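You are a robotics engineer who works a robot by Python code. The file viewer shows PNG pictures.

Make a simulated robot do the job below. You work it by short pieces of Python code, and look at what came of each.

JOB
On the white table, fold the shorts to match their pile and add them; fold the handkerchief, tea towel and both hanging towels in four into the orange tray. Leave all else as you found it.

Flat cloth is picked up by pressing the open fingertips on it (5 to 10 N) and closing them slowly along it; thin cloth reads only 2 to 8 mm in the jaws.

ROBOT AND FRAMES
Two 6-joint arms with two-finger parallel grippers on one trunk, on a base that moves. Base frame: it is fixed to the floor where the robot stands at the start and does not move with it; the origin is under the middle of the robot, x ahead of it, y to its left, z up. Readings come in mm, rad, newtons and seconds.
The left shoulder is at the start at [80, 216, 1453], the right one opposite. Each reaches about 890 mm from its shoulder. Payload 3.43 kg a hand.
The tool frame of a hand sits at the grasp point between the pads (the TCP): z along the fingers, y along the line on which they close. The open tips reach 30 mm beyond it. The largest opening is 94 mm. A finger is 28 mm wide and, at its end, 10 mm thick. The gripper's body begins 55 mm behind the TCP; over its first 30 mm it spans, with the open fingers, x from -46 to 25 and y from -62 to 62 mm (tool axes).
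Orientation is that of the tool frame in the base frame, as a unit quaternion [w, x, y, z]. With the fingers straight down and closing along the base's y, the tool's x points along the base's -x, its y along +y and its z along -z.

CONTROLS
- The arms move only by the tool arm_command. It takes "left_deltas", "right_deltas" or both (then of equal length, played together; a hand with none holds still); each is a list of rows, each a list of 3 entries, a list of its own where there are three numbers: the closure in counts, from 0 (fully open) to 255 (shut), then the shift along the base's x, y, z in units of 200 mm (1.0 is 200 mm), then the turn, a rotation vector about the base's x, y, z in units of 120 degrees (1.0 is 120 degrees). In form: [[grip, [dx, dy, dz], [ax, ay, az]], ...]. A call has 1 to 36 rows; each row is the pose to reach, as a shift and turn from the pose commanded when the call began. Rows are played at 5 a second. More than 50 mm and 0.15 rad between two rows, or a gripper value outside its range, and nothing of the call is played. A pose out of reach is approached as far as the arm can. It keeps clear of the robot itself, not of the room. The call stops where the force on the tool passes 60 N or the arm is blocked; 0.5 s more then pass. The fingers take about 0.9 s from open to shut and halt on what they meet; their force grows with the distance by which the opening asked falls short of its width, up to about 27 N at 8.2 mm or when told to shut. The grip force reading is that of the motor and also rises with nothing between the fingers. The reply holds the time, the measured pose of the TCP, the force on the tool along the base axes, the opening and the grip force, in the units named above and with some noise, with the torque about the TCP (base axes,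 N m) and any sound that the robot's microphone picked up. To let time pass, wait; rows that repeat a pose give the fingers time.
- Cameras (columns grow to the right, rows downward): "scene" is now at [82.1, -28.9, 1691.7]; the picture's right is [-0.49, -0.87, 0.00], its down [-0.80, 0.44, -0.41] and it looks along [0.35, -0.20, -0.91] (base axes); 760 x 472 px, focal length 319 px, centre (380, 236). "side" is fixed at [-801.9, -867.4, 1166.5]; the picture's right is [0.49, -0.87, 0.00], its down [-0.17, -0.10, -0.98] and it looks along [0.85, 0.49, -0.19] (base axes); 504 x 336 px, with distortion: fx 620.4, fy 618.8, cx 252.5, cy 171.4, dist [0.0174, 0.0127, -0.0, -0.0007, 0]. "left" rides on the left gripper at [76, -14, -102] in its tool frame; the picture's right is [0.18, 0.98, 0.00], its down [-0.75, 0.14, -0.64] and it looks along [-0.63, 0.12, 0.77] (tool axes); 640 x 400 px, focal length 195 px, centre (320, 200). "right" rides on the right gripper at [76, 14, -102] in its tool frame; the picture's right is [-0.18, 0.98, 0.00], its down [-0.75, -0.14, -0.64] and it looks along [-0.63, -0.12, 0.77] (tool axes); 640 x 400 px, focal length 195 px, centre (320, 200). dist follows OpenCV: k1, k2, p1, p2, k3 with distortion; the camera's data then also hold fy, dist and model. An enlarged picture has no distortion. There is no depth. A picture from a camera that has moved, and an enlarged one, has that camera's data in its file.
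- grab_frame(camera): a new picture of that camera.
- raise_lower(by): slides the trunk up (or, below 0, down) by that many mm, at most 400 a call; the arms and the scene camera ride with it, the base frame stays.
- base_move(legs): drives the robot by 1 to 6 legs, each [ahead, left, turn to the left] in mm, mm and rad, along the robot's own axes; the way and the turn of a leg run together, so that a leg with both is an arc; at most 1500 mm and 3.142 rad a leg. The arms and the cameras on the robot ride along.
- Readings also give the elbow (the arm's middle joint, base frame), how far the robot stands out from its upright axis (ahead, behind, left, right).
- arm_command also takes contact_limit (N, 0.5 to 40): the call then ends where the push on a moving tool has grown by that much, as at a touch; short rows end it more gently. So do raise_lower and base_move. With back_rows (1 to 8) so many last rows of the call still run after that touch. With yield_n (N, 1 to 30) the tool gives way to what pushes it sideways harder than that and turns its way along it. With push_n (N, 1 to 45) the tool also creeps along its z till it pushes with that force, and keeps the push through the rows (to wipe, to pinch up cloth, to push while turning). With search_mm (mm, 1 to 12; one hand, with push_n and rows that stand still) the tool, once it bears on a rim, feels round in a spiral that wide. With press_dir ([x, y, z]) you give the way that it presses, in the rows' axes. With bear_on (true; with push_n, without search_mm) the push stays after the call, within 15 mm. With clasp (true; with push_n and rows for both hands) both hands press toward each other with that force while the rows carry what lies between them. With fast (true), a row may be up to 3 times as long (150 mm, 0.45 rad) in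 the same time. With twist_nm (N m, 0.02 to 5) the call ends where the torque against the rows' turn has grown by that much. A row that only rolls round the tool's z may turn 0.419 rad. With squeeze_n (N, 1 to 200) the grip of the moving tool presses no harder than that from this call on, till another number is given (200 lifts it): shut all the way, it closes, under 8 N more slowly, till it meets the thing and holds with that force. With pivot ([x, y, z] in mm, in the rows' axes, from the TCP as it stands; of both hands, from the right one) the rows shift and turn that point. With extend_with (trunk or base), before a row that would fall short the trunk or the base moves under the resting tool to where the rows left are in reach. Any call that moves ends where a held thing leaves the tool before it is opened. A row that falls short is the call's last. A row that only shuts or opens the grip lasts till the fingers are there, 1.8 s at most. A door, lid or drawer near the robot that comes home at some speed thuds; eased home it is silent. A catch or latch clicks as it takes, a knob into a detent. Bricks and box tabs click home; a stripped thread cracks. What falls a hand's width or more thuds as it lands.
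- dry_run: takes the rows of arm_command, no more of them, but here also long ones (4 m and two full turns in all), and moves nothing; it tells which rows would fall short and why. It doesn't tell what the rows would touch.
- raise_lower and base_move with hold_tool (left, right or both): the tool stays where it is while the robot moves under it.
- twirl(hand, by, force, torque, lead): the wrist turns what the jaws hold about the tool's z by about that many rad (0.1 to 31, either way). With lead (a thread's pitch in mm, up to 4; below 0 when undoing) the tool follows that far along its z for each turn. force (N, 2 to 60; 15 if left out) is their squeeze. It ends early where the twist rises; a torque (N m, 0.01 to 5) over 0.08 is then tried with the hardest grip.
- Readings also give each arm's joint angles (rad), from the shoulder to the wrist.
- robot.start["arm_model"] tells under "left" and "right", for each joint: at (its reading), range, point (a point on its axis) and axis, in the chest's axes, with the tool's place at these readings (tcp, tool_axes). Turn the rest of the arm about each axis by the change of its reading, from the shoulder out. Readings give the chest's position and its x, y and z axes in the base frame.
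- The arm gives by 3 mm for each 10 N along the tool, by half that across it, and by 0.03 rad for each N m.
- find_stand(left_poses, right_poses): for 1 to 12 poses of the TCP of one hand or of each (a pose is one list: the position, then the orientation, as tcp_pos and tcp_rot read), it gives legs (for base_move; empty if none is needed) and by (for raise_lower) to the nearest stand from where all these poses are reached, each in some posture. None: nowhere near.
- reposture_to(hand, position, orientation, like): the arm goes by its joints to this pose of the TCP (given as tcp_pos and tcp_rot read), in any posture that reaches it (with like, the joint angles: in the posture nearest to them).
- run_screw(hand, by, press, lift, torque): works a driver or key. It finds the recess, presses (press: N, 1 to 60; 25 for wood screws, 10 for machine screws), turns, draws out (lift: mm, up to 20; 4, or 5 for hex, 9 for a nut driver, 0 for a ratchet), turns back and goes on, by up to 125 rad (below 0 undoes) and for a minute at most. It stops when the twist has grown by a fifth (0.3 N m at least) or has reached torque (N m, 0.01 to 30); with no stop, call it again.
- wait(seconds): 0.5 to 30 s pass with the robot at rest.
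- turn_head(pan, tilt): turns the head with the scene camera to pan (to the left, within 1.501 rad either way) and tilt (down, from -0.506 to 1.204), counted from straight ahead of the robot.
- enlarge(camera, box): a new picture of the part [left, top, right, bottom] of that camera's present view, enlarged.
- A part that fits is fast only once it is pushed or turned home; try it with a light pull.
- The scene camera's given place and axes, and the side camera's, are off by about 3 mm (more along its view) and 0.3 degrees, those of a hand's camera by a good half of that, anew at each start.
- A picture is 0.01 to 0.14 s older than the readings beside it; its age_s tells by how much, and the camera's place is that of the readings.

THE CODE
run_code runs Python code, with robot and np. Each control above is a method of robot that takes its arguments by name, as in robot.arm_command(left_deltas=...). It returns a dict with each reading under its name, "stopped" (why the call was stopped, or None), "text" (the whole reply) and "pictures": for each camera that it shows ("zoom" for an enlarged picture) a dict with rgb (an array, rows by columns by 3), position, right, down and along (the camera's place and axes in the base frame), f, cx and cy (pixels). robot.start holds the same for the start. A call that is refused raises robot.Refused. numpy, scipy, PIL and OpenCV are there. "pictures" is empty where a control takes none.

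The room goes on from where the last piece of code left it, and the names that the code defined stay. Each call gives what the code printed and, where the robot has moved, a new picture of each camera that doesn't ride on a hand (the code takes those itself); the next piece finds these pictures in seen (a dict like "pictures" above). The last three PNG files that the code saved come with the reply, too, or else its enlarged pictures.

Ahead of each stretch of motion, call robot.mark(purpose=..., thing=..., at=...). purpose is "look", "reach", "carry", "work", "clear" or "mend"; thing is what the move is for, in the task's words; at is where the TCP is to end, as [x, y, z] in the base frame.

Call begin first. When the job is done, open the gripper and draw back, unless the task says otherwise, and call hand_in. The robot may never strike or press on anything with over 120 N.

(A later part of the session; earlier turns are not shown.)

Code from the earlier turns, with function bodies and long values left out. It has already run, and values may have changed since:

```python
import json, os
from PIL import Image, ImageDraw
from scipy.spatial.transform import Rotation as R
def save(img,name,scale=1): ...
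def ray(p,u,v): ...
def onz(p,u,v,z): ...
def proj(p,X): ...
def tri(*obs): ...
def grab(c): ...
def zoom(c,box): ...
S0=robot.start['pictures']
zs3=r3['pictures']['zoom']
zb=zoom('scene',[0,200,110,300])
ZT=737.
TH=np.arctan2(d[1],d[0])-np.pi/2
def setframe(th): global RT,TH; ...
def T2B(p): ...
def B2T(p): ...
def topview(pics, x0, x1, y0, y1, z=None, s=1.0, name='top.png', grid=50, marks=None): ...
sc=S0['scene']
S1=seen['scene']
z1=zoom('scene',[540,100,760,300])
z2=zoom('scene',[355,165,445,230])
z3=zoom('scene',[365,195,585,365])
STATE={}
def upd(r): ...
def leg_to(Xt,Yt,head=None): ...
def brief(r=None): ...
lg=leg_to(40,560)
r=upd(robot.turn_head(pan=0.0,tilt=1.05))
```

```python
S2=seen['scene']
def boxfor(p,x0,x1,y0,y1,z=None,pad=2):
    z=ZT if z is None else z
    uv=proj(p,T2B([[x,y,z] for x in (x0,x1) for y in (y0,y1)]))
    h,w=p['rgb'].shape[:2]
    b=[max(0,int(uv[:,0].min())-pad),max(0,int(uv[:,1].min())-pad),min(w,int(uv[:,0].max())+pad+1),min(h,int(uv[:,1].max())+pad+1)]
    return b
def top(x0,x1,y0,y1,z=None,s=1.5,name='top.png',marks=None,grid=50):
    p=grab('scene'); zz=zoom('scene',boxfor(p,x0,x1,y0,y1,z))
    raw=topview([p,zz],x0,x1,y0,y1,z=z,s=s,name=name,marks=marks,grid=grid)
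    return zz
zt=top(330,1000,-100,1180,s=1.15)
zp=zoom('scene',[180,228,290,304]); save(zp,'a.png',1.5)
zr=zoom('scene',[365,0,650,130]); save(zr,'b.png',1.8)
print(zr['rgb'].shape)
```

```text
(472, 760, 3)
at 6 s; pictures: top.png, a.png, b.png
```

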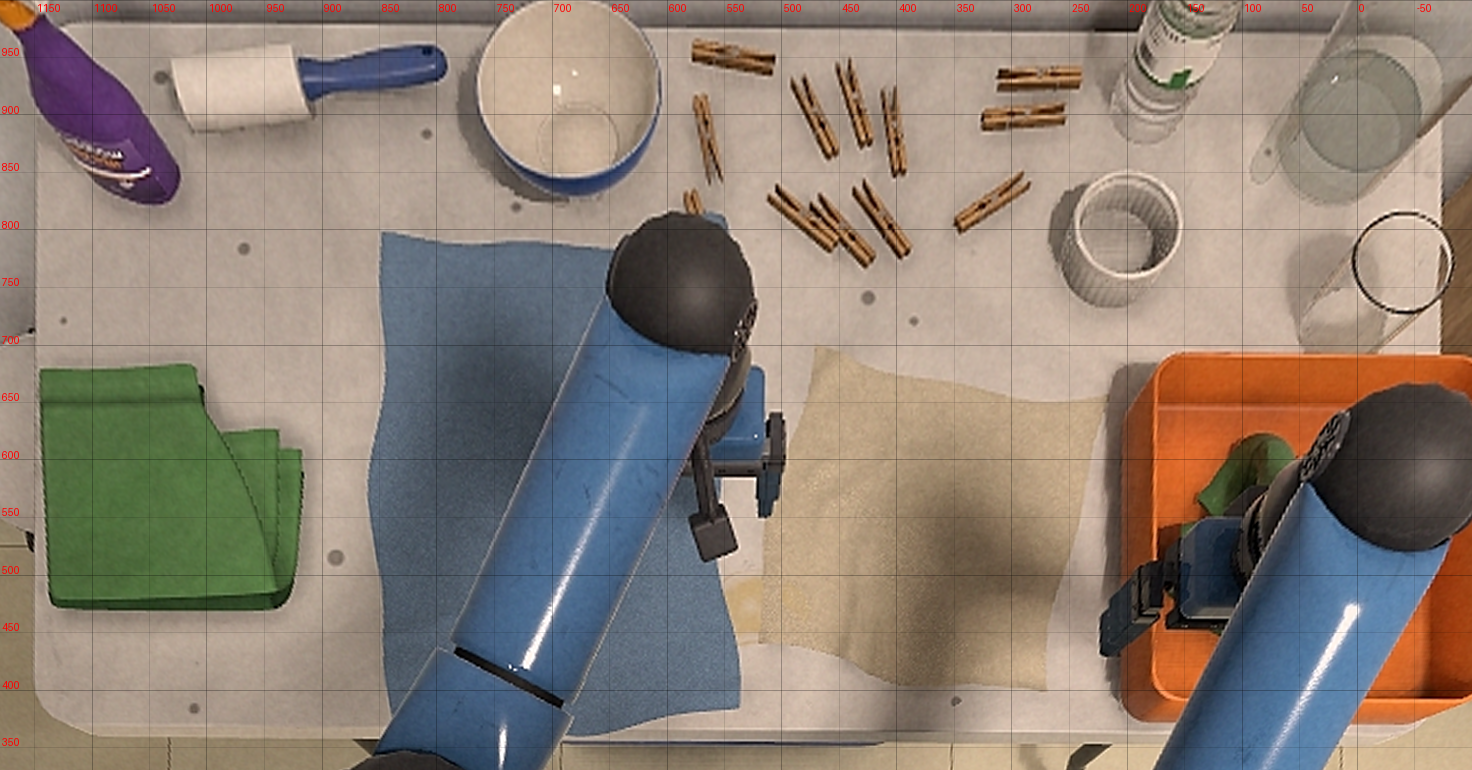

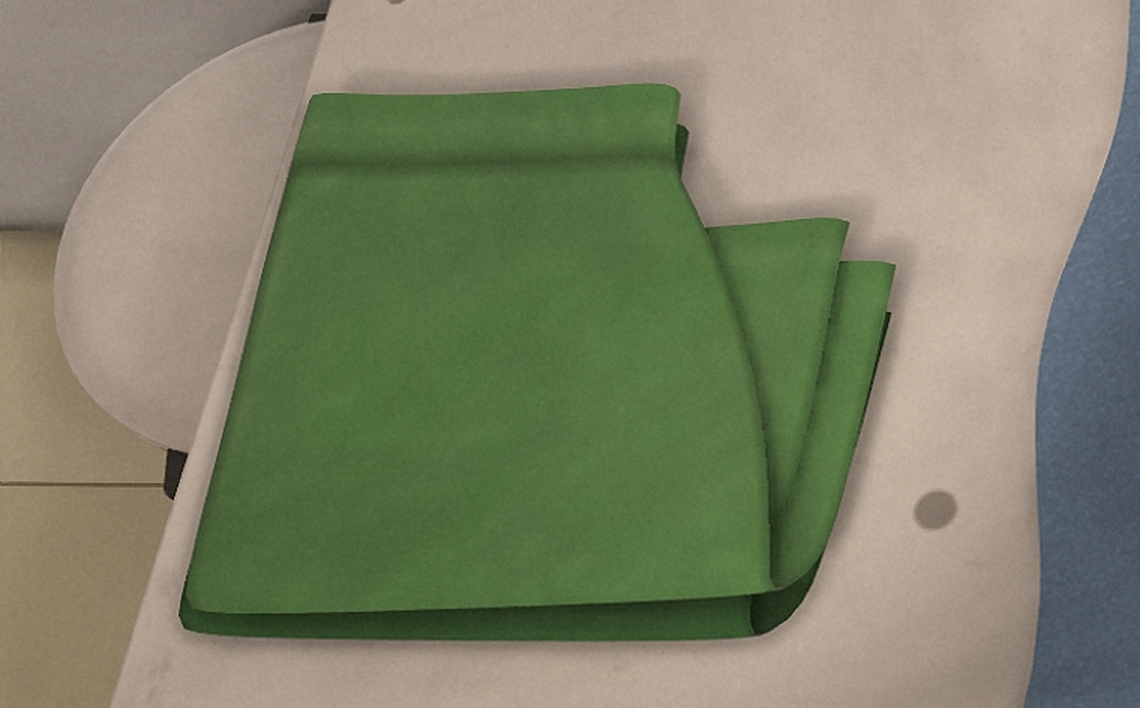

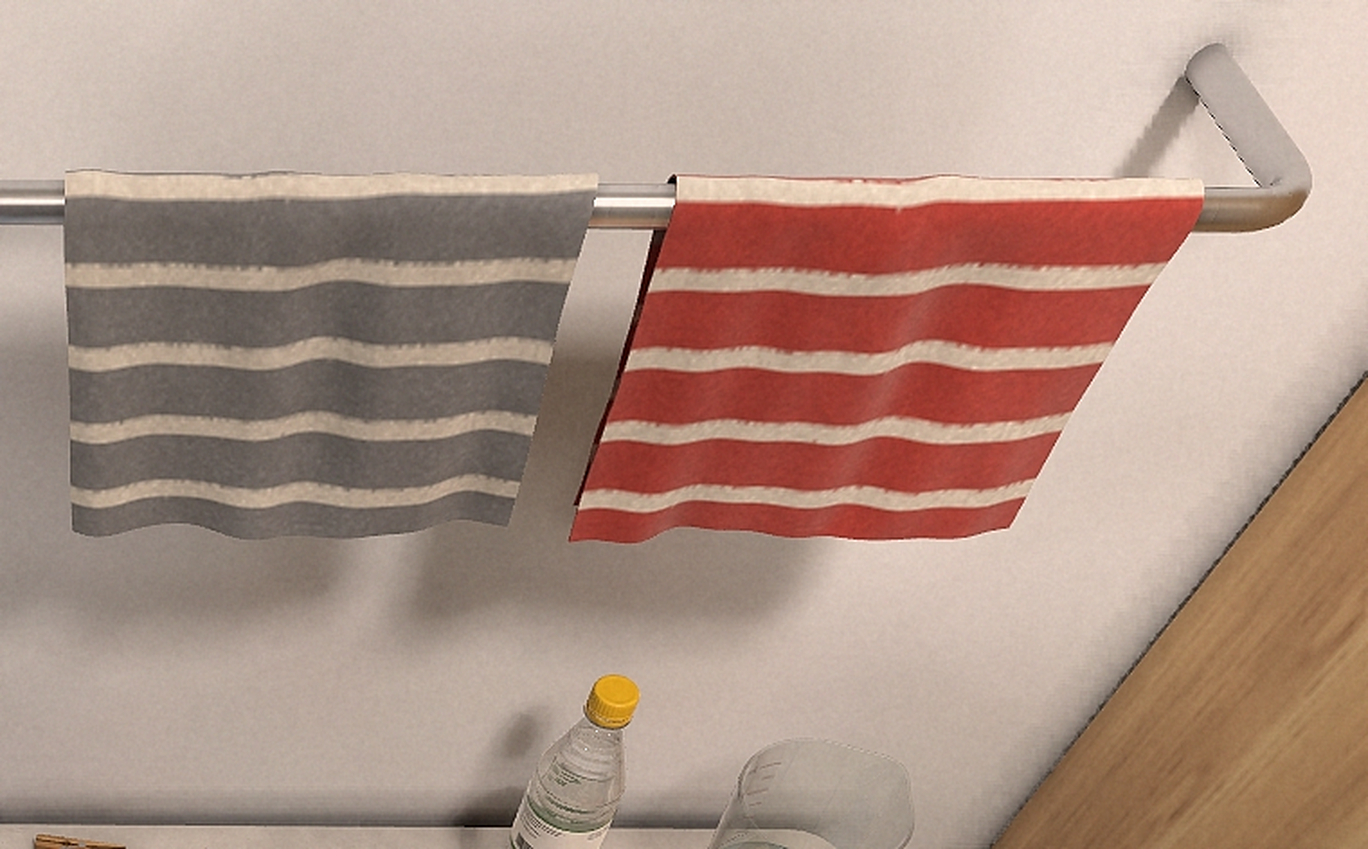

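```python
def tt(*o):
    X,e=tri(*o); return B2T(X),e
print('grey LL',tt((z1,441/1.5,280/1.5),(zr,72/1.8,532/1.8)))
print('grey LR',tt((z1,700/1.5,468/1.5),(zr,508/1.8,526/1.8),(zs3,425,158)))
print('grey TL',tt((z1,556/1.5,61/1.5),(zr,65/1.8,170/1.8)))
print('grey TR',tt((z1,895/1.5,254/1.5),(zr,597/1.8,174/1.8)))
print('red LL',tt((z1,734/1.5,513/1.5),(zr,570/1.8,541/1.8),(zs3,466,165)))
print('red LR',tt((zr,1008/1.8,527/1.8),(zs3,704,141)))
print('red TL',tt((z1,955/1.5,288/1.5),(zr,678/1.8,177/1.8)))
print('grey back LR',tt((zs3,431,154),(z1,707/1.5,469/1.5)))
print('pile top far-left',tt((z2,645/1.5,147/1.5),(zp,312/1.5,95/1.5),(zb,110/1.5,155/1.5)))
print('pile top far-right',tt((z2,794/1.5,330/1.5),(zp,678/1.5,90/1.5),(zb,414/1.5,128/1.5)))
print('pile top near-right',tt((z2,452/1.5,573/1.5),(zp,776/1.5,588/1.5),(zb,445/1.5,503/1.5)))
print('pile hem1',tt((z2,762/1.5,478/1.5),(zp,849/1.5,221/1.5),(zb,541/1.5,217/1.5)))
print('pile hem2',tt((z2,748/1.5,524/1.5),(zp,895/1.5,264/1.5),(zb,578/1.5,247/1.5)))
print('pile hem3',tt((z2,716/1.5,553/1.5),(zp,890/1.5,312/1.5),(zb,591/1.5,284/1.5)))
print('spot',tt((z2,580/1.5,658/1.5),(zp,935/1.5,510/1.5),(zb,615/1.5,431/1.5)))
zs=zoom('side',[160,0,380,147]); save(zs,'a.png',2.2)
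save(grab('left'),'l.png',1.5)
```

```text
grey LL (array([ 855.8,  549. , 1117.5]), [1.6, 1.6])
grey LR (array([ 843.6,  309.5, 1134.1]), [2.4, 0.9, 2.9])
grey TL (array([ 857.4,  552.1, 1310.7]), [2.3, 2.3])
grey TR (array([ 858.7,  311. , 1309. ]), [1.5, 1.5])
red LL (array([ 841.2,  273.8, 1125.3]), [2.4, 0.2, 2.5])
red LR (array([ 843.5,   35.2, 1133.3]), [0.9, 0.9])
red TL (array([ 853.4,  275.9, 1311.2]), [0.9, 0.9])
grey back LR (array([ 843. ,  303.6, 1138.2]), [2.5, 2.5])
pile top far-left (array([ 662.8, 1127.8,  764.9]), [4.3, 0.5, 3.8])
pile top far-right (array([665.1, 997.5, 763. ]), [3.6, 1.0, 2.7])
pile top near-right (array([475.5, 924.8, 767.2]), [3.7, 0.7, 3.0])
pile hem1 (array([612.2, 926.6, 762.7]), [4.1, 1.0, 3.1])
pile hem2 (array([596.7, 908.6, 759.8]), [4.2, 1.1, 3.2])
pile hem3 (array([586.1, 913.4, 743.6]), [3.9, 0.8, 3.1])
spot (array([513.1, 886.5, 740.6]), [3.7, 0.6, 3.2])
at 6 s; pictures: a.png, l.png
```

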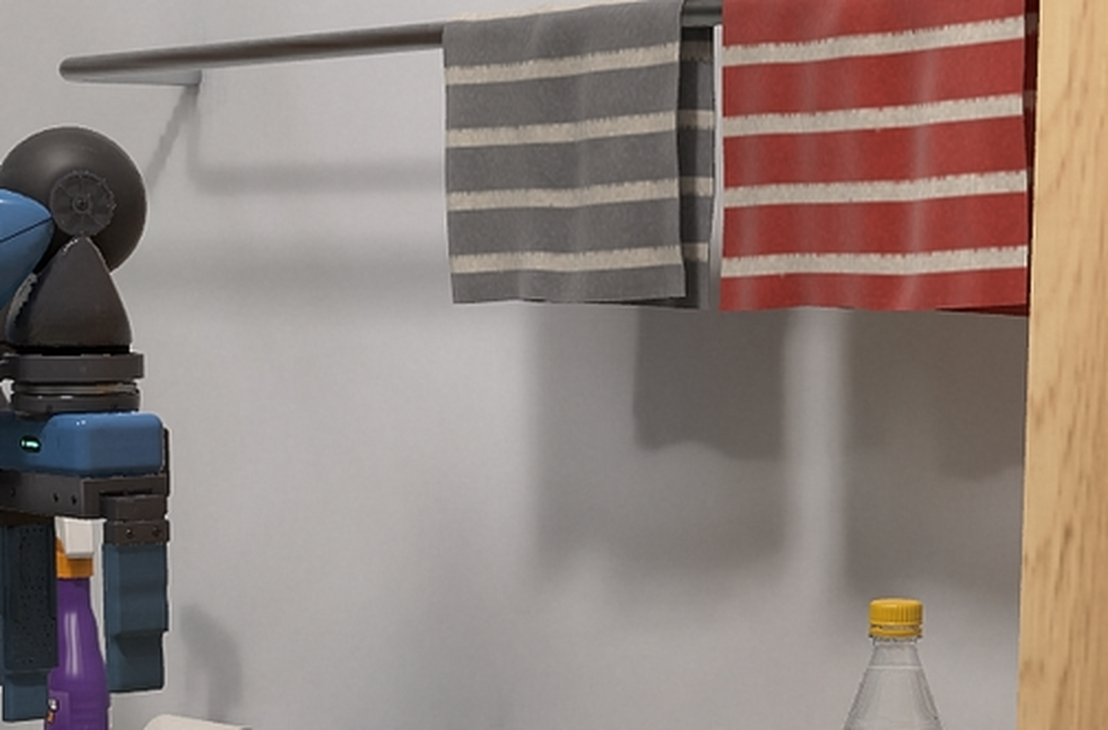

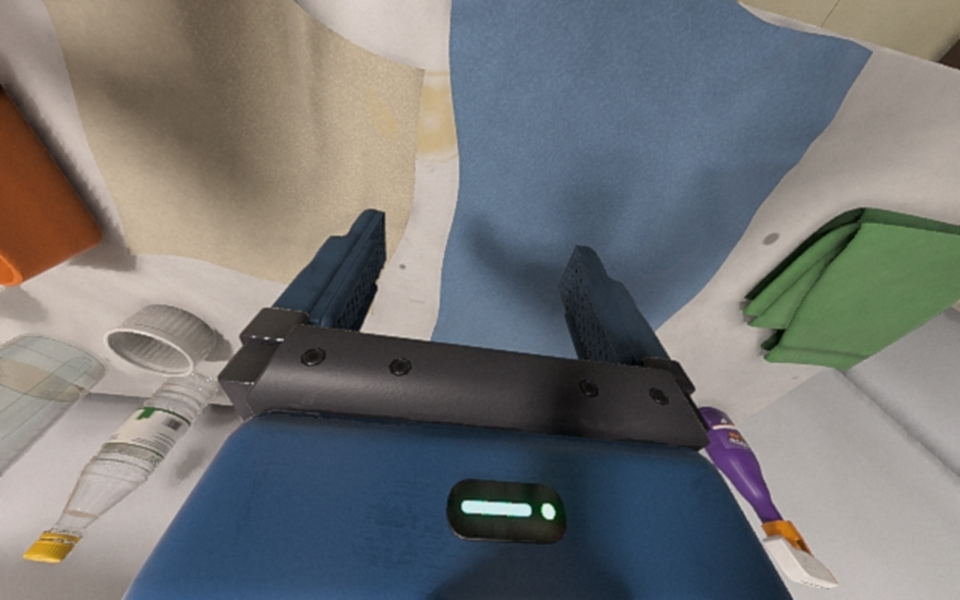

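```python
from scipy.optimize import least_squares
from scipy.spatial.transform import Slerp, RotationSpline
from scipy.interpolate import PchipInterpolator, CubicSpline
AM=robot.start['arm_model']; IDX=[0,1,3,4,5,6]
def fk(h,q,full=False):
    m=AM[h]; Rm=np.eye(3); t=np.zeros(3); pts=[]
    for i in range(7):
        p=np.array(m['point'][i]); pts.append(Rm@p+t)
        a=np.array(m['axis'][i]); 
        if np.linalg.norm(a)<.5: continue
        Ri=R.from_rotvec(a/np.linalg.norm(a)*(q[i]-m['at'][i])).as_matrix()
        t=Rm@(p-Ri@p)+t; Rm=Rm@Ri
    P=Rm@np.array(m['tcp'])+t; O=Rm@np.array(m['tool_axes']).T
    return (P,O,pts) if full else (P,O)
def chestT():
    return B2T(STATE['chest position'])
def ik(h,P,O,q0,chest=None):
    c=chestT() if chest is None else np.array(chest,float)
    rg=np.array(AM[h]['range'])[IDX]
    def f(x):
        q=np.zeros(7); q[IDX]=x; p,o=fk(h,q)
        return np.r_[(p+c-P)/100,R.from_matrix(o@O.T).as_rotvec()]
    x0=np.clip(np.array(q0)[IDX],rg[:,0]+.021,rg[:,1]-.021)
    s=least_squares(f,x0,bounds=(rg[:,0]+.02,rg[:,1]-.02),xtol=1e-6,ftol=1e-8,max_nfev=60)
    q=np.zeros(7); q[IDX]=s.x
    return q,np.linalg.norm(s.fun[:3])*100,np.linalg.norm(s.fun[3:])
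DOWN=np.diag([-1.,1,-1])
def ori(yaw=0,fwd=0,left=0,head=0):
    # yaw about the fingers' axis; then lean so the fingers point ahead (fwd) / left; then all turned by head. degrees, table axes
    return (R.from_euler('z',head,degrees=True)*R.from_rotvec(np.radians([left,-fwd,0]))*R.from_euler('z',yaw,degrees=True)).as_matrix()@DOWN
def meas(h):
    w,x,y,z=STATE[h+'_tcp_rot']
    return B2T(STATE[h+'_tcp_pos']), RT.T@R.from_quat([x,y,z,w]).as_matrix()
CMD={h:list(meas(h)) for h in ('left','right')}; GRIP={'left':0,'right':0}
def resync(h=None):
    for k in ([h] if h else ('left','right')): CMD[k]=list(meas(k))
def tip(h,cmd=False):
    P,O=CMD[h] if cmd else meas(h); return P+30*O[:,2]
def cnt(gap): return float(np.clip(255*(1-gap/94.),0,255))
def path(h,wps):
    # wps: (rows, tip position or None, orientation or None, gap or None); smooth through them
    P,O=CMD[h]; ts=[0]; Ps=[P+30*O[:,2]]; Os=[O]; Gs=[GRIP[h]]
    for n,p,o,g in wps:
        ts.append(ts[-1]+n); Ps.append(Ps[-1] if p is None else np.array(p,float)); Os.append(Os[-1] if o is None else o); Gs.append(Gs[-1] if g is None else cnt(g))
    t=np.arange(1,ts[-1]+1)
    pp=PchipInterpolator(ts,np.array(Ps))(t) if len(ts)>2 else Ps[0]+np.outer(t/ts[-1],Ps[1]-Ps[0])
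    oo=Slerp(ts,R.from_matrix(Os))(t).as_matrix(); gg=np.interp(t,ts,Gs)
    return [(p-30*o[:,2],o,g) for p,o,g in zip(pp,oo,gg)]
def torows(h,pl,start=None):
    P0,O0=CMD[h] if start is None else start
    return [[int(round(g)),(T2B(p-P0)/200).tolist(),(T2B(R.from_matrix(o@O0.T).as_rotvec())/np.radians(120)).tolist()] for p,o,g in pl]
def check(h,pl,chest=None,q=None,verbose=True):
    q=np.array(STATE[h+'_joint angles']) if q is None else q; P,O=CMD[h]; ms=mr=mq=0; bad=[]; qs=[]
    for i,(p,o,g) in enumerate(pl):
        ms=max(ms,np.linalg.norm(p-P)); mr=max(mr,np.linalg.norm(R.from_matrix(o@O.T).as_rotvec())); P,O=p,o
        q2,ep,er=ik(h,p,o,q,chest); mq=max(mq,np.abs(q2-q).max()); q=q2; qs.append(q)
        if ep>3 or er>.03: bad.append((i,round(ep),round(er,2)))
    if verbose: print(h,'rows',len(pl),'step %.0f mm %.3f rad, joint step %.2f'%(ms,mr,mq),'bad',bad,'q end',np.round(q,2).tolist())
    return ms<=49.9 and mr<=.1495 and not bad, qs
def play(pls,**kw):
    n=max(len(v) for v in pls.values())
    pls={h:v+[v[-1]]*(n-len(v)) for h,v in pls.items()}
    out=None
    k=int(np.ceil(n/36)); sz=int(np.ceil(n/k))
    for a in range(0,n,sz):
        part={h:v[a:a+sz] for h,v in pls.items()}
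        out=upd(robot.arm_command(**{h+'_deltas':torows(h,v) for h,v in part.items()},**kw))
        for h,v in part.items():
            CMD[h]=[v[-1][0].copy(),v[-1][1].copy()]; GRIP[h]=v[-1][2]
            P,O=meas(h)
            if out['stopped'] or np.linalg.norm(P-CMD[h][0])>6 or 'push_n' in kw:
                if not kw.get('push_n'): print('  resync',h,'off by',P-CMD[h][0])
                resync(h)
        if out['stopped']: break
    return out
def go(left=None,right=None,dry=False,force=False,**kw):
    pls={h:path(h,w) for h,w in (('left',left),('right',right)) if w}
    oks=[check(h,v)[0] for h,v in pls.items()]
    if dry or not (all(oks) or force):
        if not all(oks): print('NOT MOVED')
        if dry and max(len(v) for v in pls.values())<=36:
            n=max(len(v) for v in pls.values())
            print(robot.dry_run(**{h+'_deltas':torows(h,v+[v[-1]]*(n-len(v))) for h,v in pls.items()})['text'])
        return None
    r=play(pls,**kw); brief(r); return r
def mark(purpose,thing,at):
    robot.mark(purpose=purpose,thing=thing,at=[float(v) for v in T2B(at)])
for h in ('left','right'):
    p,o=fk(h,STATE[h+'_joint angles']); print(p+chestT(),meas(h)[0])
def reach(h,tp,o,chest,q0=None):
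    q0=[-.3 if h=='left' else -.3,.3,0,1.5,0,-1.5,0] if q0 is None else q0
    best=None
    for q7 in (0,-1.5,1.5):
        qq=np.array(q0,float); qq[6]=q7
        r=ik(h,np.array(tp,float)-30*o[:,2],o,qq,chest)
        if best is None or r[1]+100*r[2]<best[1]+100*best[2]: best=r
        if r[1]<1 and r[2]<.01: break
    return np.round(best[0],2).tolist(),round(best[1]),round(best[2],2)
for ch in [(41,551,1453),(41,551,1330),(100,551,1330),(100,551,1400)]:
    print(ch)
    print('  hk L',reach('left',[566,470,740],ori(-100),ch),'hk R',reach('right',[530,268,740],ori(80),ch))
    print('  tt L',reach('left',[585,825,740],ori(-90),ch),'tt R',reach('right',[585,580,740],ori(90),ch))
    print('  up L',reach('left',[720,825,990],ori(-90,45),ch),'up R',reach('right',[720,580,990],ori(90,45),ch))
save(grab('right'),'r.png',1.5)
```

```text
[501.6 573.3 912.5] [501.9 571.9 912.6]
[380.1 237.9 979.8] [379.6 237.5 979.4]
(41, 551, 1453)
  hk L ([-0.59, 0.71, 0.0, 0.22, -0.0, -0.77, -1.16], 12, np.float64(0.15)) hk R ([0.16, 0.25, 0.0, 1.0, -0.0, -1.25, -1.56], 0, np.float64(0.0))
  tt L ([0.13, 0.48, 0.0, 0.64, -0.0, -1.11, -1.7], 0, np.float64(0.0)) tt R ([-0.48, 0.71, 0.0, 0.22, -0.0, -0.8, -1.09], 9, np.float64(0.12))
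  up L ([0.13, 0.24, 0.0, 1.6, 0.11, -1.06, -1.72], 0, np.float64(0.0)) up R ([-0.51, 0.41, 0.0, 1.34, -0.41, -1.07, -0.99], 0, np.float64(0.0))
(41, 551, 1330)
  hk L ([-0.59, 0.55, 0.0, 0.92, 0.0, -1.48, -1.16], 0, np.float64(0.0)) hk R ([0.16, 0.16, 0.0, 1.51, -0.0, -1.68, -1.56], 0, np.float64(0.0))
  tt L ([0.13, 0.32, 0.0, 1.3, -0.0, -1.62, -1.7], 0, np.float64(0.0)) tt R ([-0.48, 0.51, 0.0, 0.99, 0.0, -1.51, -1.09], 0, np.float64(0.0))
  up L ([0.13, 0.34, 0.0, 1.85, 0.1, -1.41, -1.68], 0, np.float64(0.0)) up R ([-0.51, 0.49, 0.0, 1.6, -0.36, -1.39, -1.12], 0, np.float64(0.0))
(100, 551, 1330)
  hk L ([-0.65, 0.38, 0.0, 1.2, 0.0, -1.59, -1.09], 0, np.float64(0.0)) hk R ([0.19, -0.0, 0.0, 1.71, -0.0, -1.71, -1.59], 0, np.float64(0.0))
  tt L ([0.14, 0.15, 0.0, 1.53, -0.0, -1.68, -1.71], 0, np.float64(0.0)) tt R ([-0.54, 0.34, 0.0, 1.27, 0.0, -1.61, -1.03], 0, np.float64(0.0))
  up L ([0.15, 0.2, 0.0, 2.06, 0.11, -1.48, -1.69], 0, np.float64(0.0)) up R ([-0.58, 0.37, 0.0, 1.81, -0.4, -1.49, -1.1], 0, np.float64(0.0))
(100, 551, 1400)
  hk L ([-0.66, 0.44, 0.0, 0.88, 0.0, -1.33, -1.09], 0, np.float64(0.0)) hk R ([0.19, 0.02, 0.0, 1.47, -0.0, -1.49, -1.59], 0, np.float64(0.0))
  tt L ([0.14, 0.17, 0.0, 1.28, -0.0, -1.45, -1.71], 0, np.float64(0.0)) tt R ([-0.54, 0.39, 0.0, 0.97, 0.0, -1.36, -1.03], 0, np.float64(0.0))
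  up L ([0.15, 0.12, 0.0, 1.93, 0.11, -1.27, -1.72], 0, np.float64(0.0)) up R ([-0.58, 0.29, 0.0, 1.68, -0.41, -1.31, -1.02], 0, np.float64(0.0))
at 6 s; pictures: r.png
```

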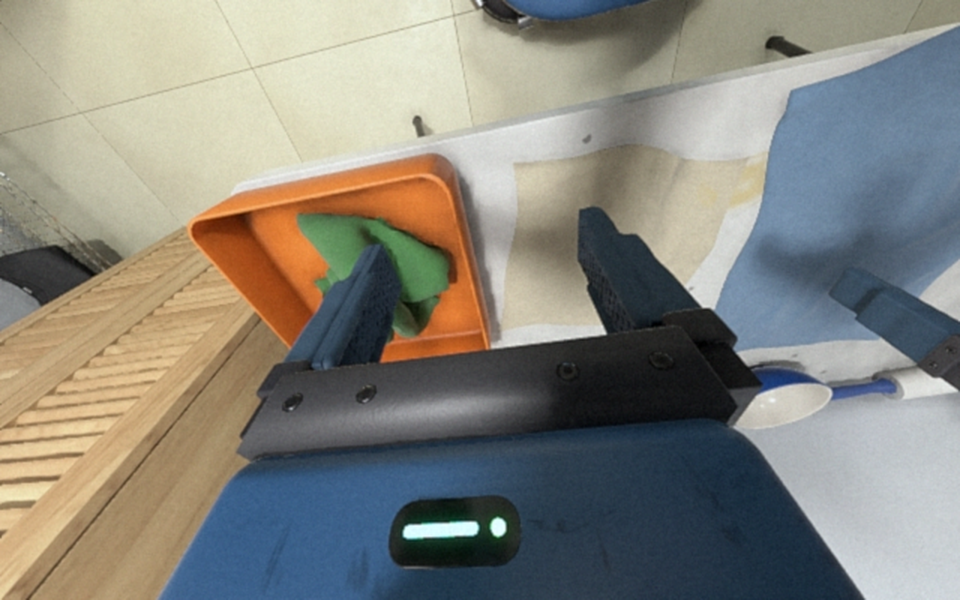

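```python
brief()
pl_=grab('left'); pr_=grab('right'); ps_=grab('scene')
zz=zoom('scene',boxfor(ps_,370,730,190,560))
a=topview([ps_,zz],370,730,190,560,z=740,s=1.6,name='t1.png')
b=topview([pr_],370,730,190,560,z=740,s=1.6,name='t2.png')
c=topview([pl_],370,730,190,560,z=740,s=1.6,name='t3.png')
def hcat(names,out):
    ims=[Image.open(n) for n in names]; W=sum(i.width for i in ims); H=max(i.height for i in ims)
    o=Image.new('RGB',(W,H)); x=0
    for i in ims: o.paste(i,(x,0)); x+=i.width
    for n in names: os.remove(n)
    o.save(out)
hcat(['t1.png','t2.png','t3.png'],'top.png')
```

```text
t 6.4 stopped None | base [ 40.9 551. ] dh 0.001 chest z 1452.8
   left [501.9 571.9 912.6] F [ 2.  -0.2 -0.2] gap 94.1 gf 0.1 q [-0.47, 0.2, 0.0, 1.53, 0.0, -1.73, 0.47]
   right [379.6 237.5 979.4] F [ 2.1 -1.5  0.4] gap 94.1 gf 0.0 q [0.36, -0.18, 0.0, 2.17, 0.0, -1.99, -0.36]
at 6 s; pictures: top.png
```

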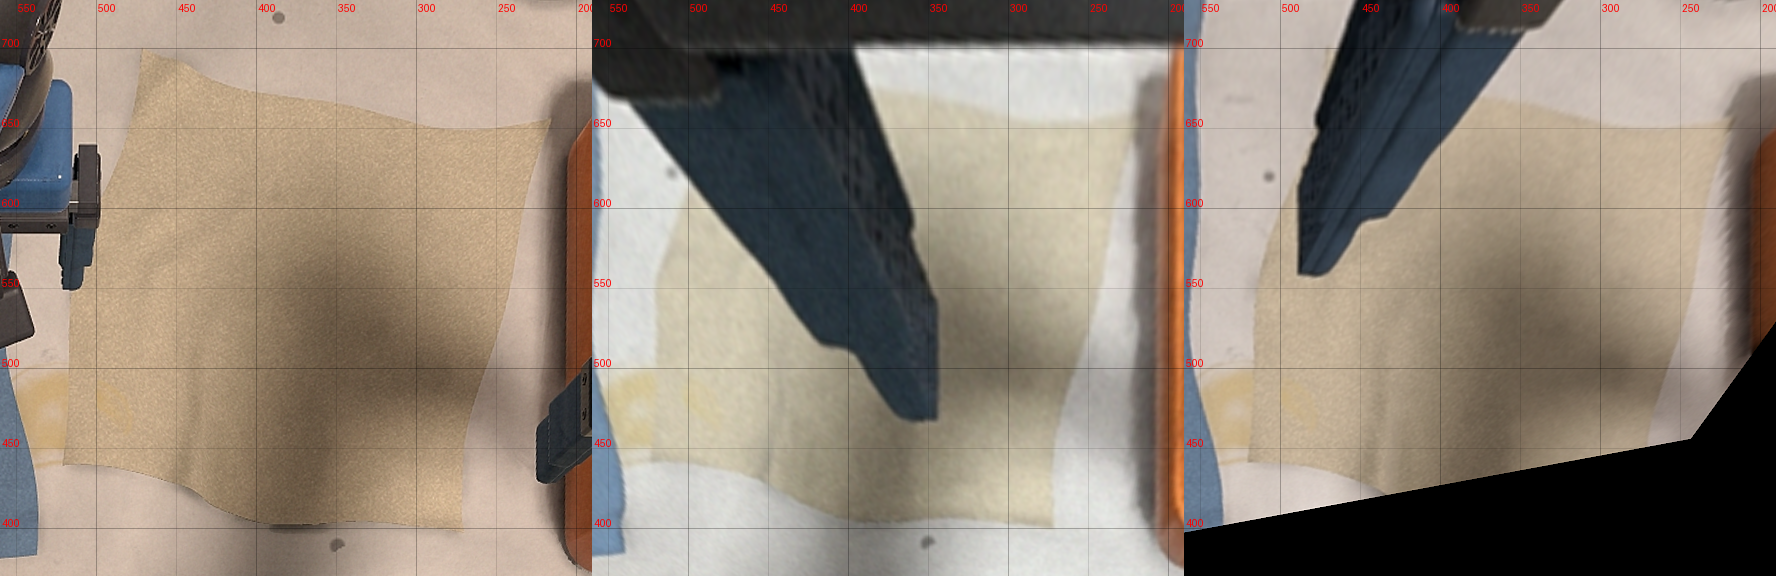

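```python
ZT=740.
mark('reach','handkerchief',[565,488,780])
r=upd(robot.base_move(legs=[leg_to(100,551)])); 
r=upd(robot.raise_lower(by=-100)); brief(r); resync()
o=ori(79)
r=go(left=[(7,[563,505,775],ori(55),66),(4,[565,488,749],o,56)],
     right=[(7,[510,272,800],ori(55),66),(4,[528,275,749],o,56)])
save(grab('left'),'l.png',1.2); save(grab('right'),'r.png',1.2); hcat(['l.png','r.png'],'h.png')
```

```text
t 9.9 stopped None | base [101.  551.5] dh -0.005 chest z 1353.0
   left [561.3 572.1 813.4] F [ 0.1 -1.   0.7] gap 94.1 gf 0.2 q [-0.47, 0.2, 0.0, 1.53, 0.0, -1.73, 0.47]
   right [438.8 237.5 880.1] F [-1.   1.4 -2.1] gap 94.1 gf 0.0 q [0.36, -0.18, 0.0, 2.17, 0.0, -1.99, -0.36]
left rows 11 step 13 mm 0.137 rad, joint step 0.16 bad [] q end [-0.63, 0.34, 0.0, 1.21, 0.0, -1.56, 2.01]
right rows 11 step 16 mm 0.137 rad, joint step 0.13 bad [] q end [0.17, -0.01, 0.0, 1.68, -0.0, -1.67, -1.55]
t 12.6 stopped None | base [101.  551.5] dh -0.005 chest z 1353.1
   left [565.2 487.3 778.4] F [-1.7 -0.7  0.2] gap 56.4 gf 0.1 q [-0.63, 0.35, 0.0, 1.21, -0.0, -1.56, 2.01]
   right [527.3 275.1 778.1] F [ 0.6  1.  -1.2] gap 55.9 gf 0.1 q [0.17, -0.02, 0.0, 1.68, 0.0, -1.66, -1.55]
   > left joints allow a turn about the tool's z of: [4.887, -0.873]
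   > right joints allow a turn about the tool's z of: [4.538, -1.396]
at 13 s; pictures: scene, side, h.png
```

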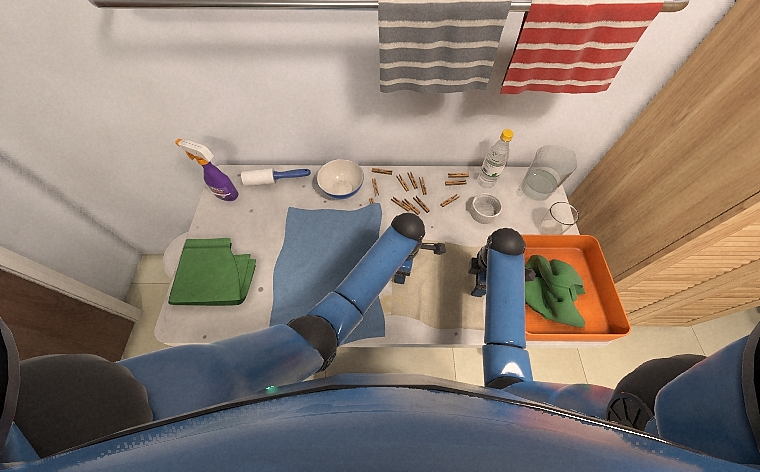

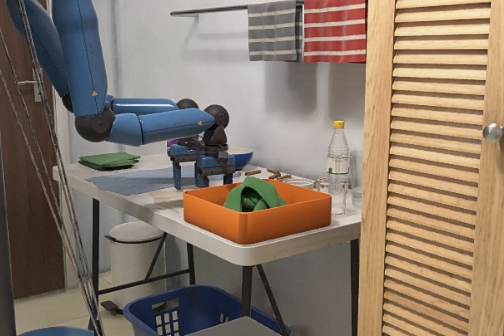

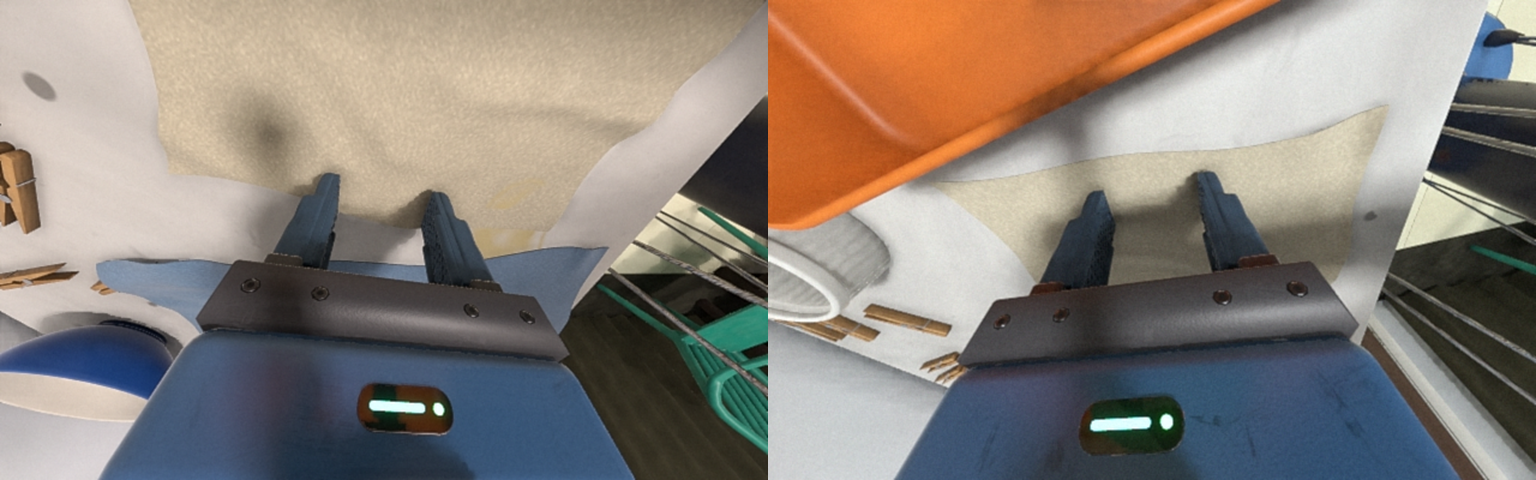

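```python
def still(h,n,g0=None,g1=None):
    P,O=CMD[h]; g0=GRIP[h] if g0 is None else g0; g1=g0 if g1 is None else g1
    return [(P.copy(),O.copy(),g) for g in np.linspace(g0,g1,n+1)[1:]]
mark('reach','handkerchief',[565,488,770])
r=play({h:still(h,6) for h in ('left','right')},push_n=7); brief(r)
```

```text
t 13.9 stopped None | base [101.  551.5] dh -0.005 chest z 1353.3
   left [564.4 488.  771. ] F [-2.5 -1.3  9.2] gap 56.4 gf 0.1 q [-0.63, 0.35, 0.0, 1.18, -0.0, -1.53, 2.0]
   right [527.2 275.2 771. ] F [-0.1 -1.3  5.4] gap 55.9 gf 0.3 q [0.17, -0.01, 0.0, 1.65, 0.0, -1.64, -1.55]
   > left joints allow a turn about the tool's z of: [4.887, -0.873]
   > right joints allow a turn about the tool's z of: [4.538, -1.396]
at 14 s; pictures: scene, side
```

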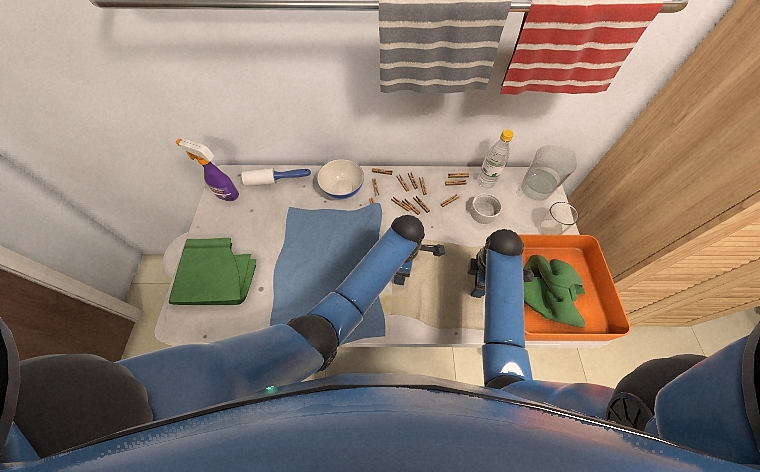

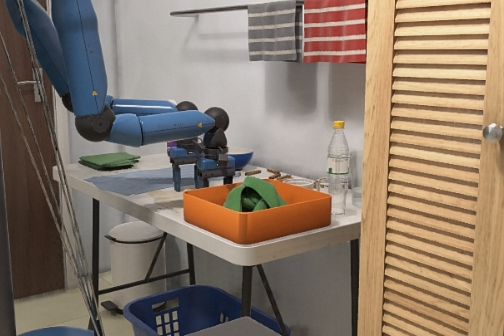

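```python
def hands(box=None,name='h.png',which=('left','right'),s=1.2):
    out={}
    for h in which:
        out[h]=zoom(h,box) if box else grab(h); save(out[h],h+'.png',s)
    hcat([h+'.png' for h in which],name); return out
r=play({h:still(h,1)+still(h,8,g1=255)+still(h,2,255,255) for h in ('left','right')},push_n=7); brief(r)
hp=hands([200,80,440,230])
```

```text
t 23.8 stopped None | base [101.  551.5] dh -0.005 chest z 1353.1
   left [565.  487.4 771. ] F [-0.6 -0.1  7.4] gap 7.7 gf 6.1 q [-0.63, 0.35, 0.0, 1.18, 0.0, -1.53, 2.0]
   right [527.8 275.4 771. ] F [-0.2 -1.7  8.4] gap 2.6 gf 21.2 q [0.17, -0.01, 0.0, 1.65, -0.0, -1.64, -1.54]
   > left joints allow a turn about the tool's z of: [4.887, -0.873]
   > right joints allow a turn about the tool's z of: [4.538, -1.396]
at 24 s; pictures: scene, side, h.png
```

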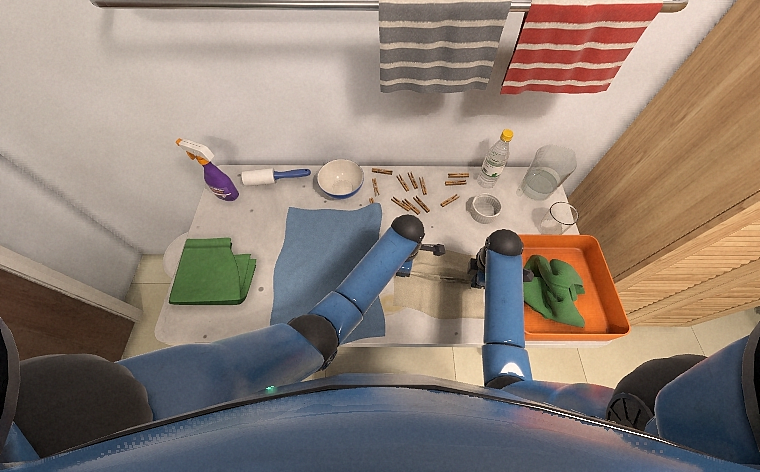

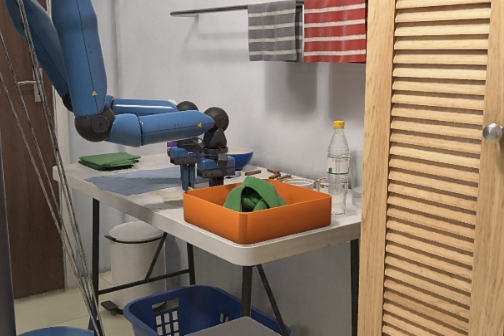

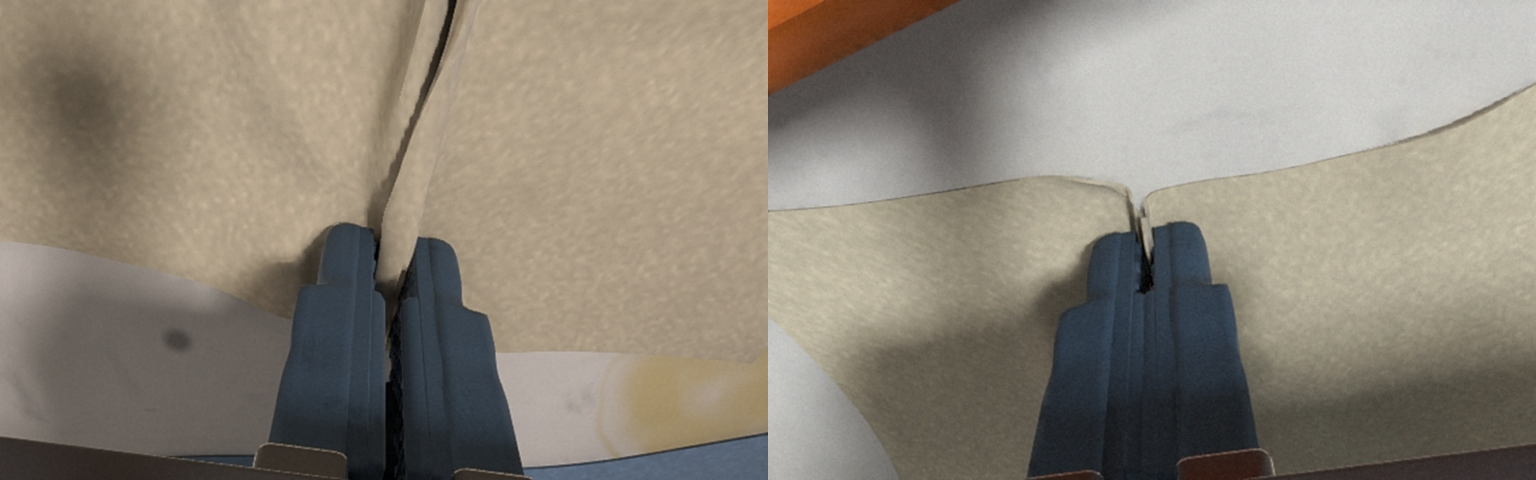

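```python
mark('work','handkerchief',[650,490,890])
r=go(left=[(4,[572,488,795],ori(81,8),None),(7,[650,490,872],ori(90,40),None)],
     right=[(4,[541,275,795],ori(81,8),None),(7,[650,276,872],ori(90,40),None)])
hp=hands()
save(zoom('side',[130,100,310,220]),'s.png',2)
save(zoom('scene',[360,200,540,320]),'a.png',1.3)
```

```text
left rows 11 step 17 mm 0.083 rad, joint step 0.08 bad [] q end [-0.71, 0.2, 0.0, 1.64, -0.45, -1.3, 2.29]
right rows 11 step 22 mm 0.083 rad, joint step 0.08 bad [] q end [0.18, -0.07, 0.0, 1.95, 0.13, -1.2, -1.76]
t 26.6 stopped None | base [101.  551.5] dh -0.005 chest z 1353.0
   left [630.4 490.7 891.5] F [ 0.7 -1.2 -0.4] gap 7.7 gf 5.6 q [-0.71, 0.19, 0.0, 1.64, -0.45, -1.29, 2.29]
   right [630.7 275.6 891.3] F [-1.2 -1.6 -1.8] gap 2.6 gf 20.7 q [0.18, -0.07, 0.0, 1.95, 0.13, -1.19, -1.76]
   > left joints allow a turn about the tool's z of: [5.236, -0.698]
   > right joints allow a turn about the tool's z of: [4.712, -1.222]
at 28 s; pictures: scene, side, h.png, s.png, a.png
```

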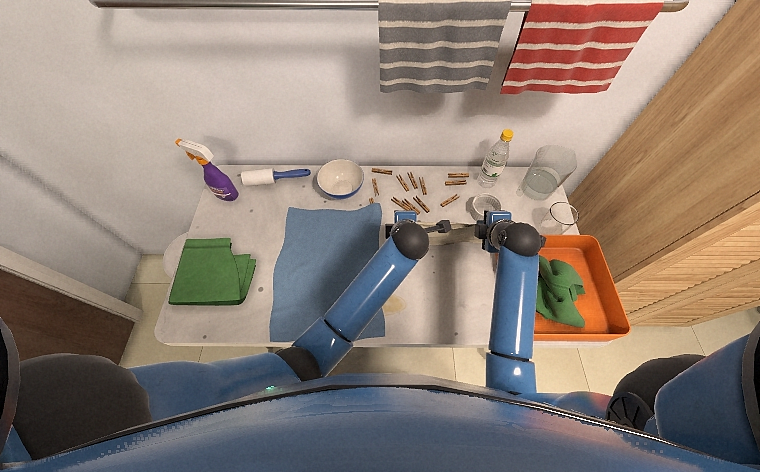

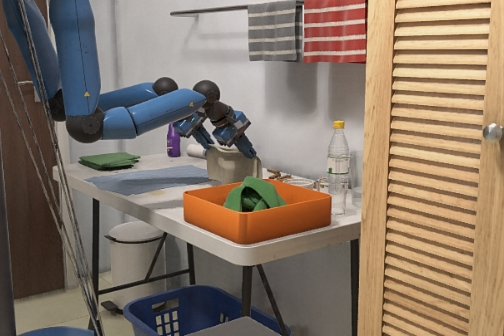

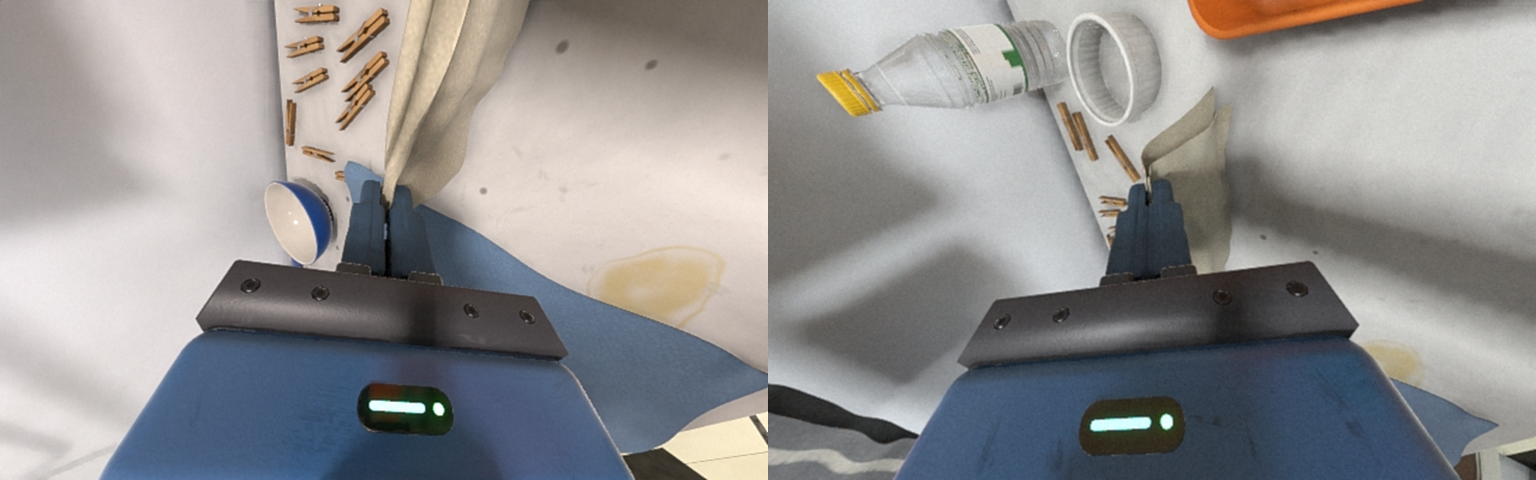

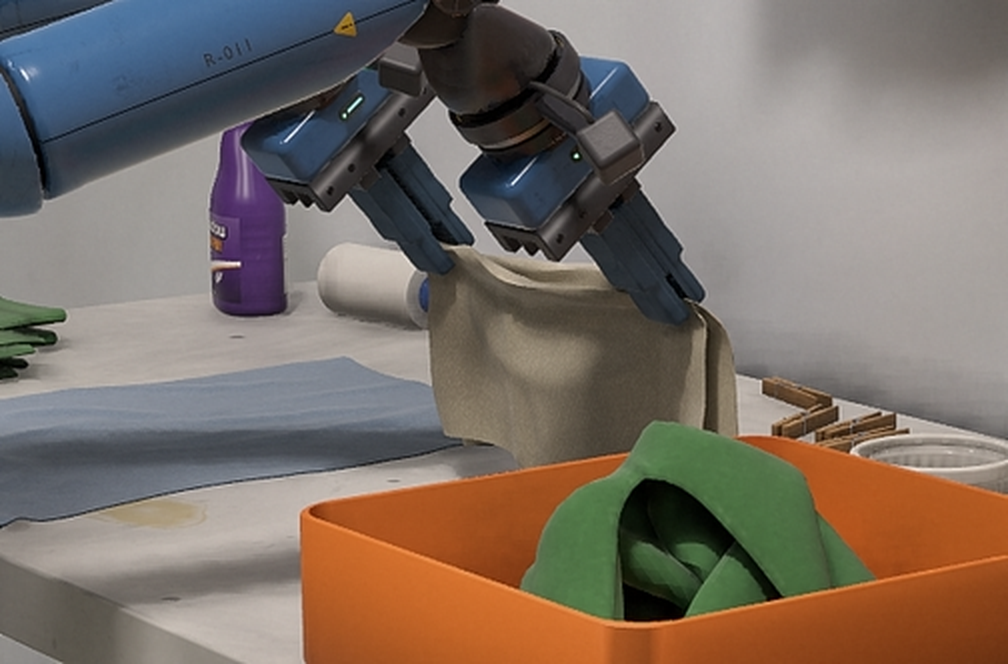

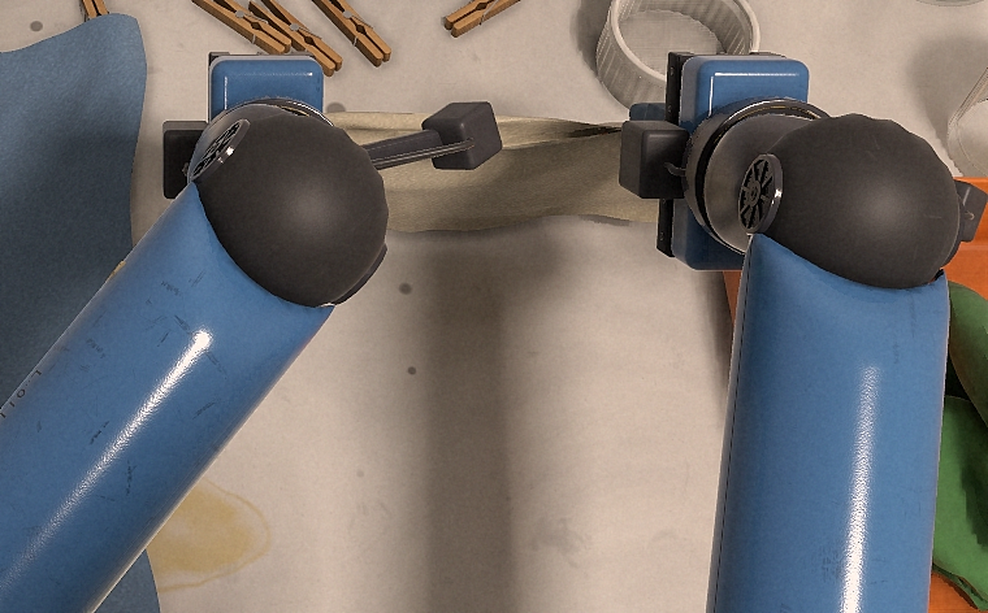

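```python
mark('work','handkerchief',[500,492,775])
def lay(y,dy):
    return [(2,[630,y+dy*.5,850],ori(90,41),None),(3,[585,y+dy,806],ori(90,43),None),(3,[540,y+dy,767],ori(90,45),None),(2,[517,y+dy,755],ori(90,45),None)]
r=go(left=lay(490,2),right=lay(276,-2))
mark('clear','handkerchief',[470,640,880])
r=go(left=[(3,[513,492,762],None,26),(3,[478,495,775],None,34),(7,[500,640,850],ori(90,15),50)],
     right=[(3,[513,274,762],None,26),(3,[478,274,775],None,34),(7,[440,290,850],ori(35,15),45)])
zt=top(400,760,190,600,s=2)
```

```text
left rows 10 step 22 mm 0.012 rad, joint step 0.07 bad [] q end [-1.02, -0.07, 0.0, 1.55, -0.73, -1.12, 2.8]
right rows 10 step 22 mm 0.012 rad, joint step 0.07 bad [] q end [0.34, -0.46, 0.0, 1.86, 0.39, -0.68, -2.13]
t 31.0 stopped None | base [101.  551.5] dh -0.005 chest z 1353.0
   left [495.  493.3 772.4] F [ 0.6 -1.5  0.5] gap 7.7 gf 5.6 q [-1.01, -0.08, 0.0, 1.54, -0.73, -1.11, 2.81]
   right [495.4 274.7 772.2] F [ 3.5  1.1 -0.1] gap 2.6 gf 20.8 q [0.34, -0.45, 0.0, 1.84, 0.38, -0.68, -2.12]
   > left joints allow a turn about the tool's z of: [5.76, -0.175]
   > right joints allow a turn about the tool's z of: [5.061, -0.873]
left rows 13 step 38 mm 0.075 rad, joint step 0.14 bad [] q end [-0.45, -0.16, 0.0, 2.12, -0.12, -1.73, 1.99]
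right rows 13 step 15 mm 0.155 rad, joint step 0.31 bad [] q end [0.22, -0.4, 0.0, 2.32, 0.06, -1.66, -0.82]
NOT MOVED
at 31 s; pictures: scene, side, top.png
```

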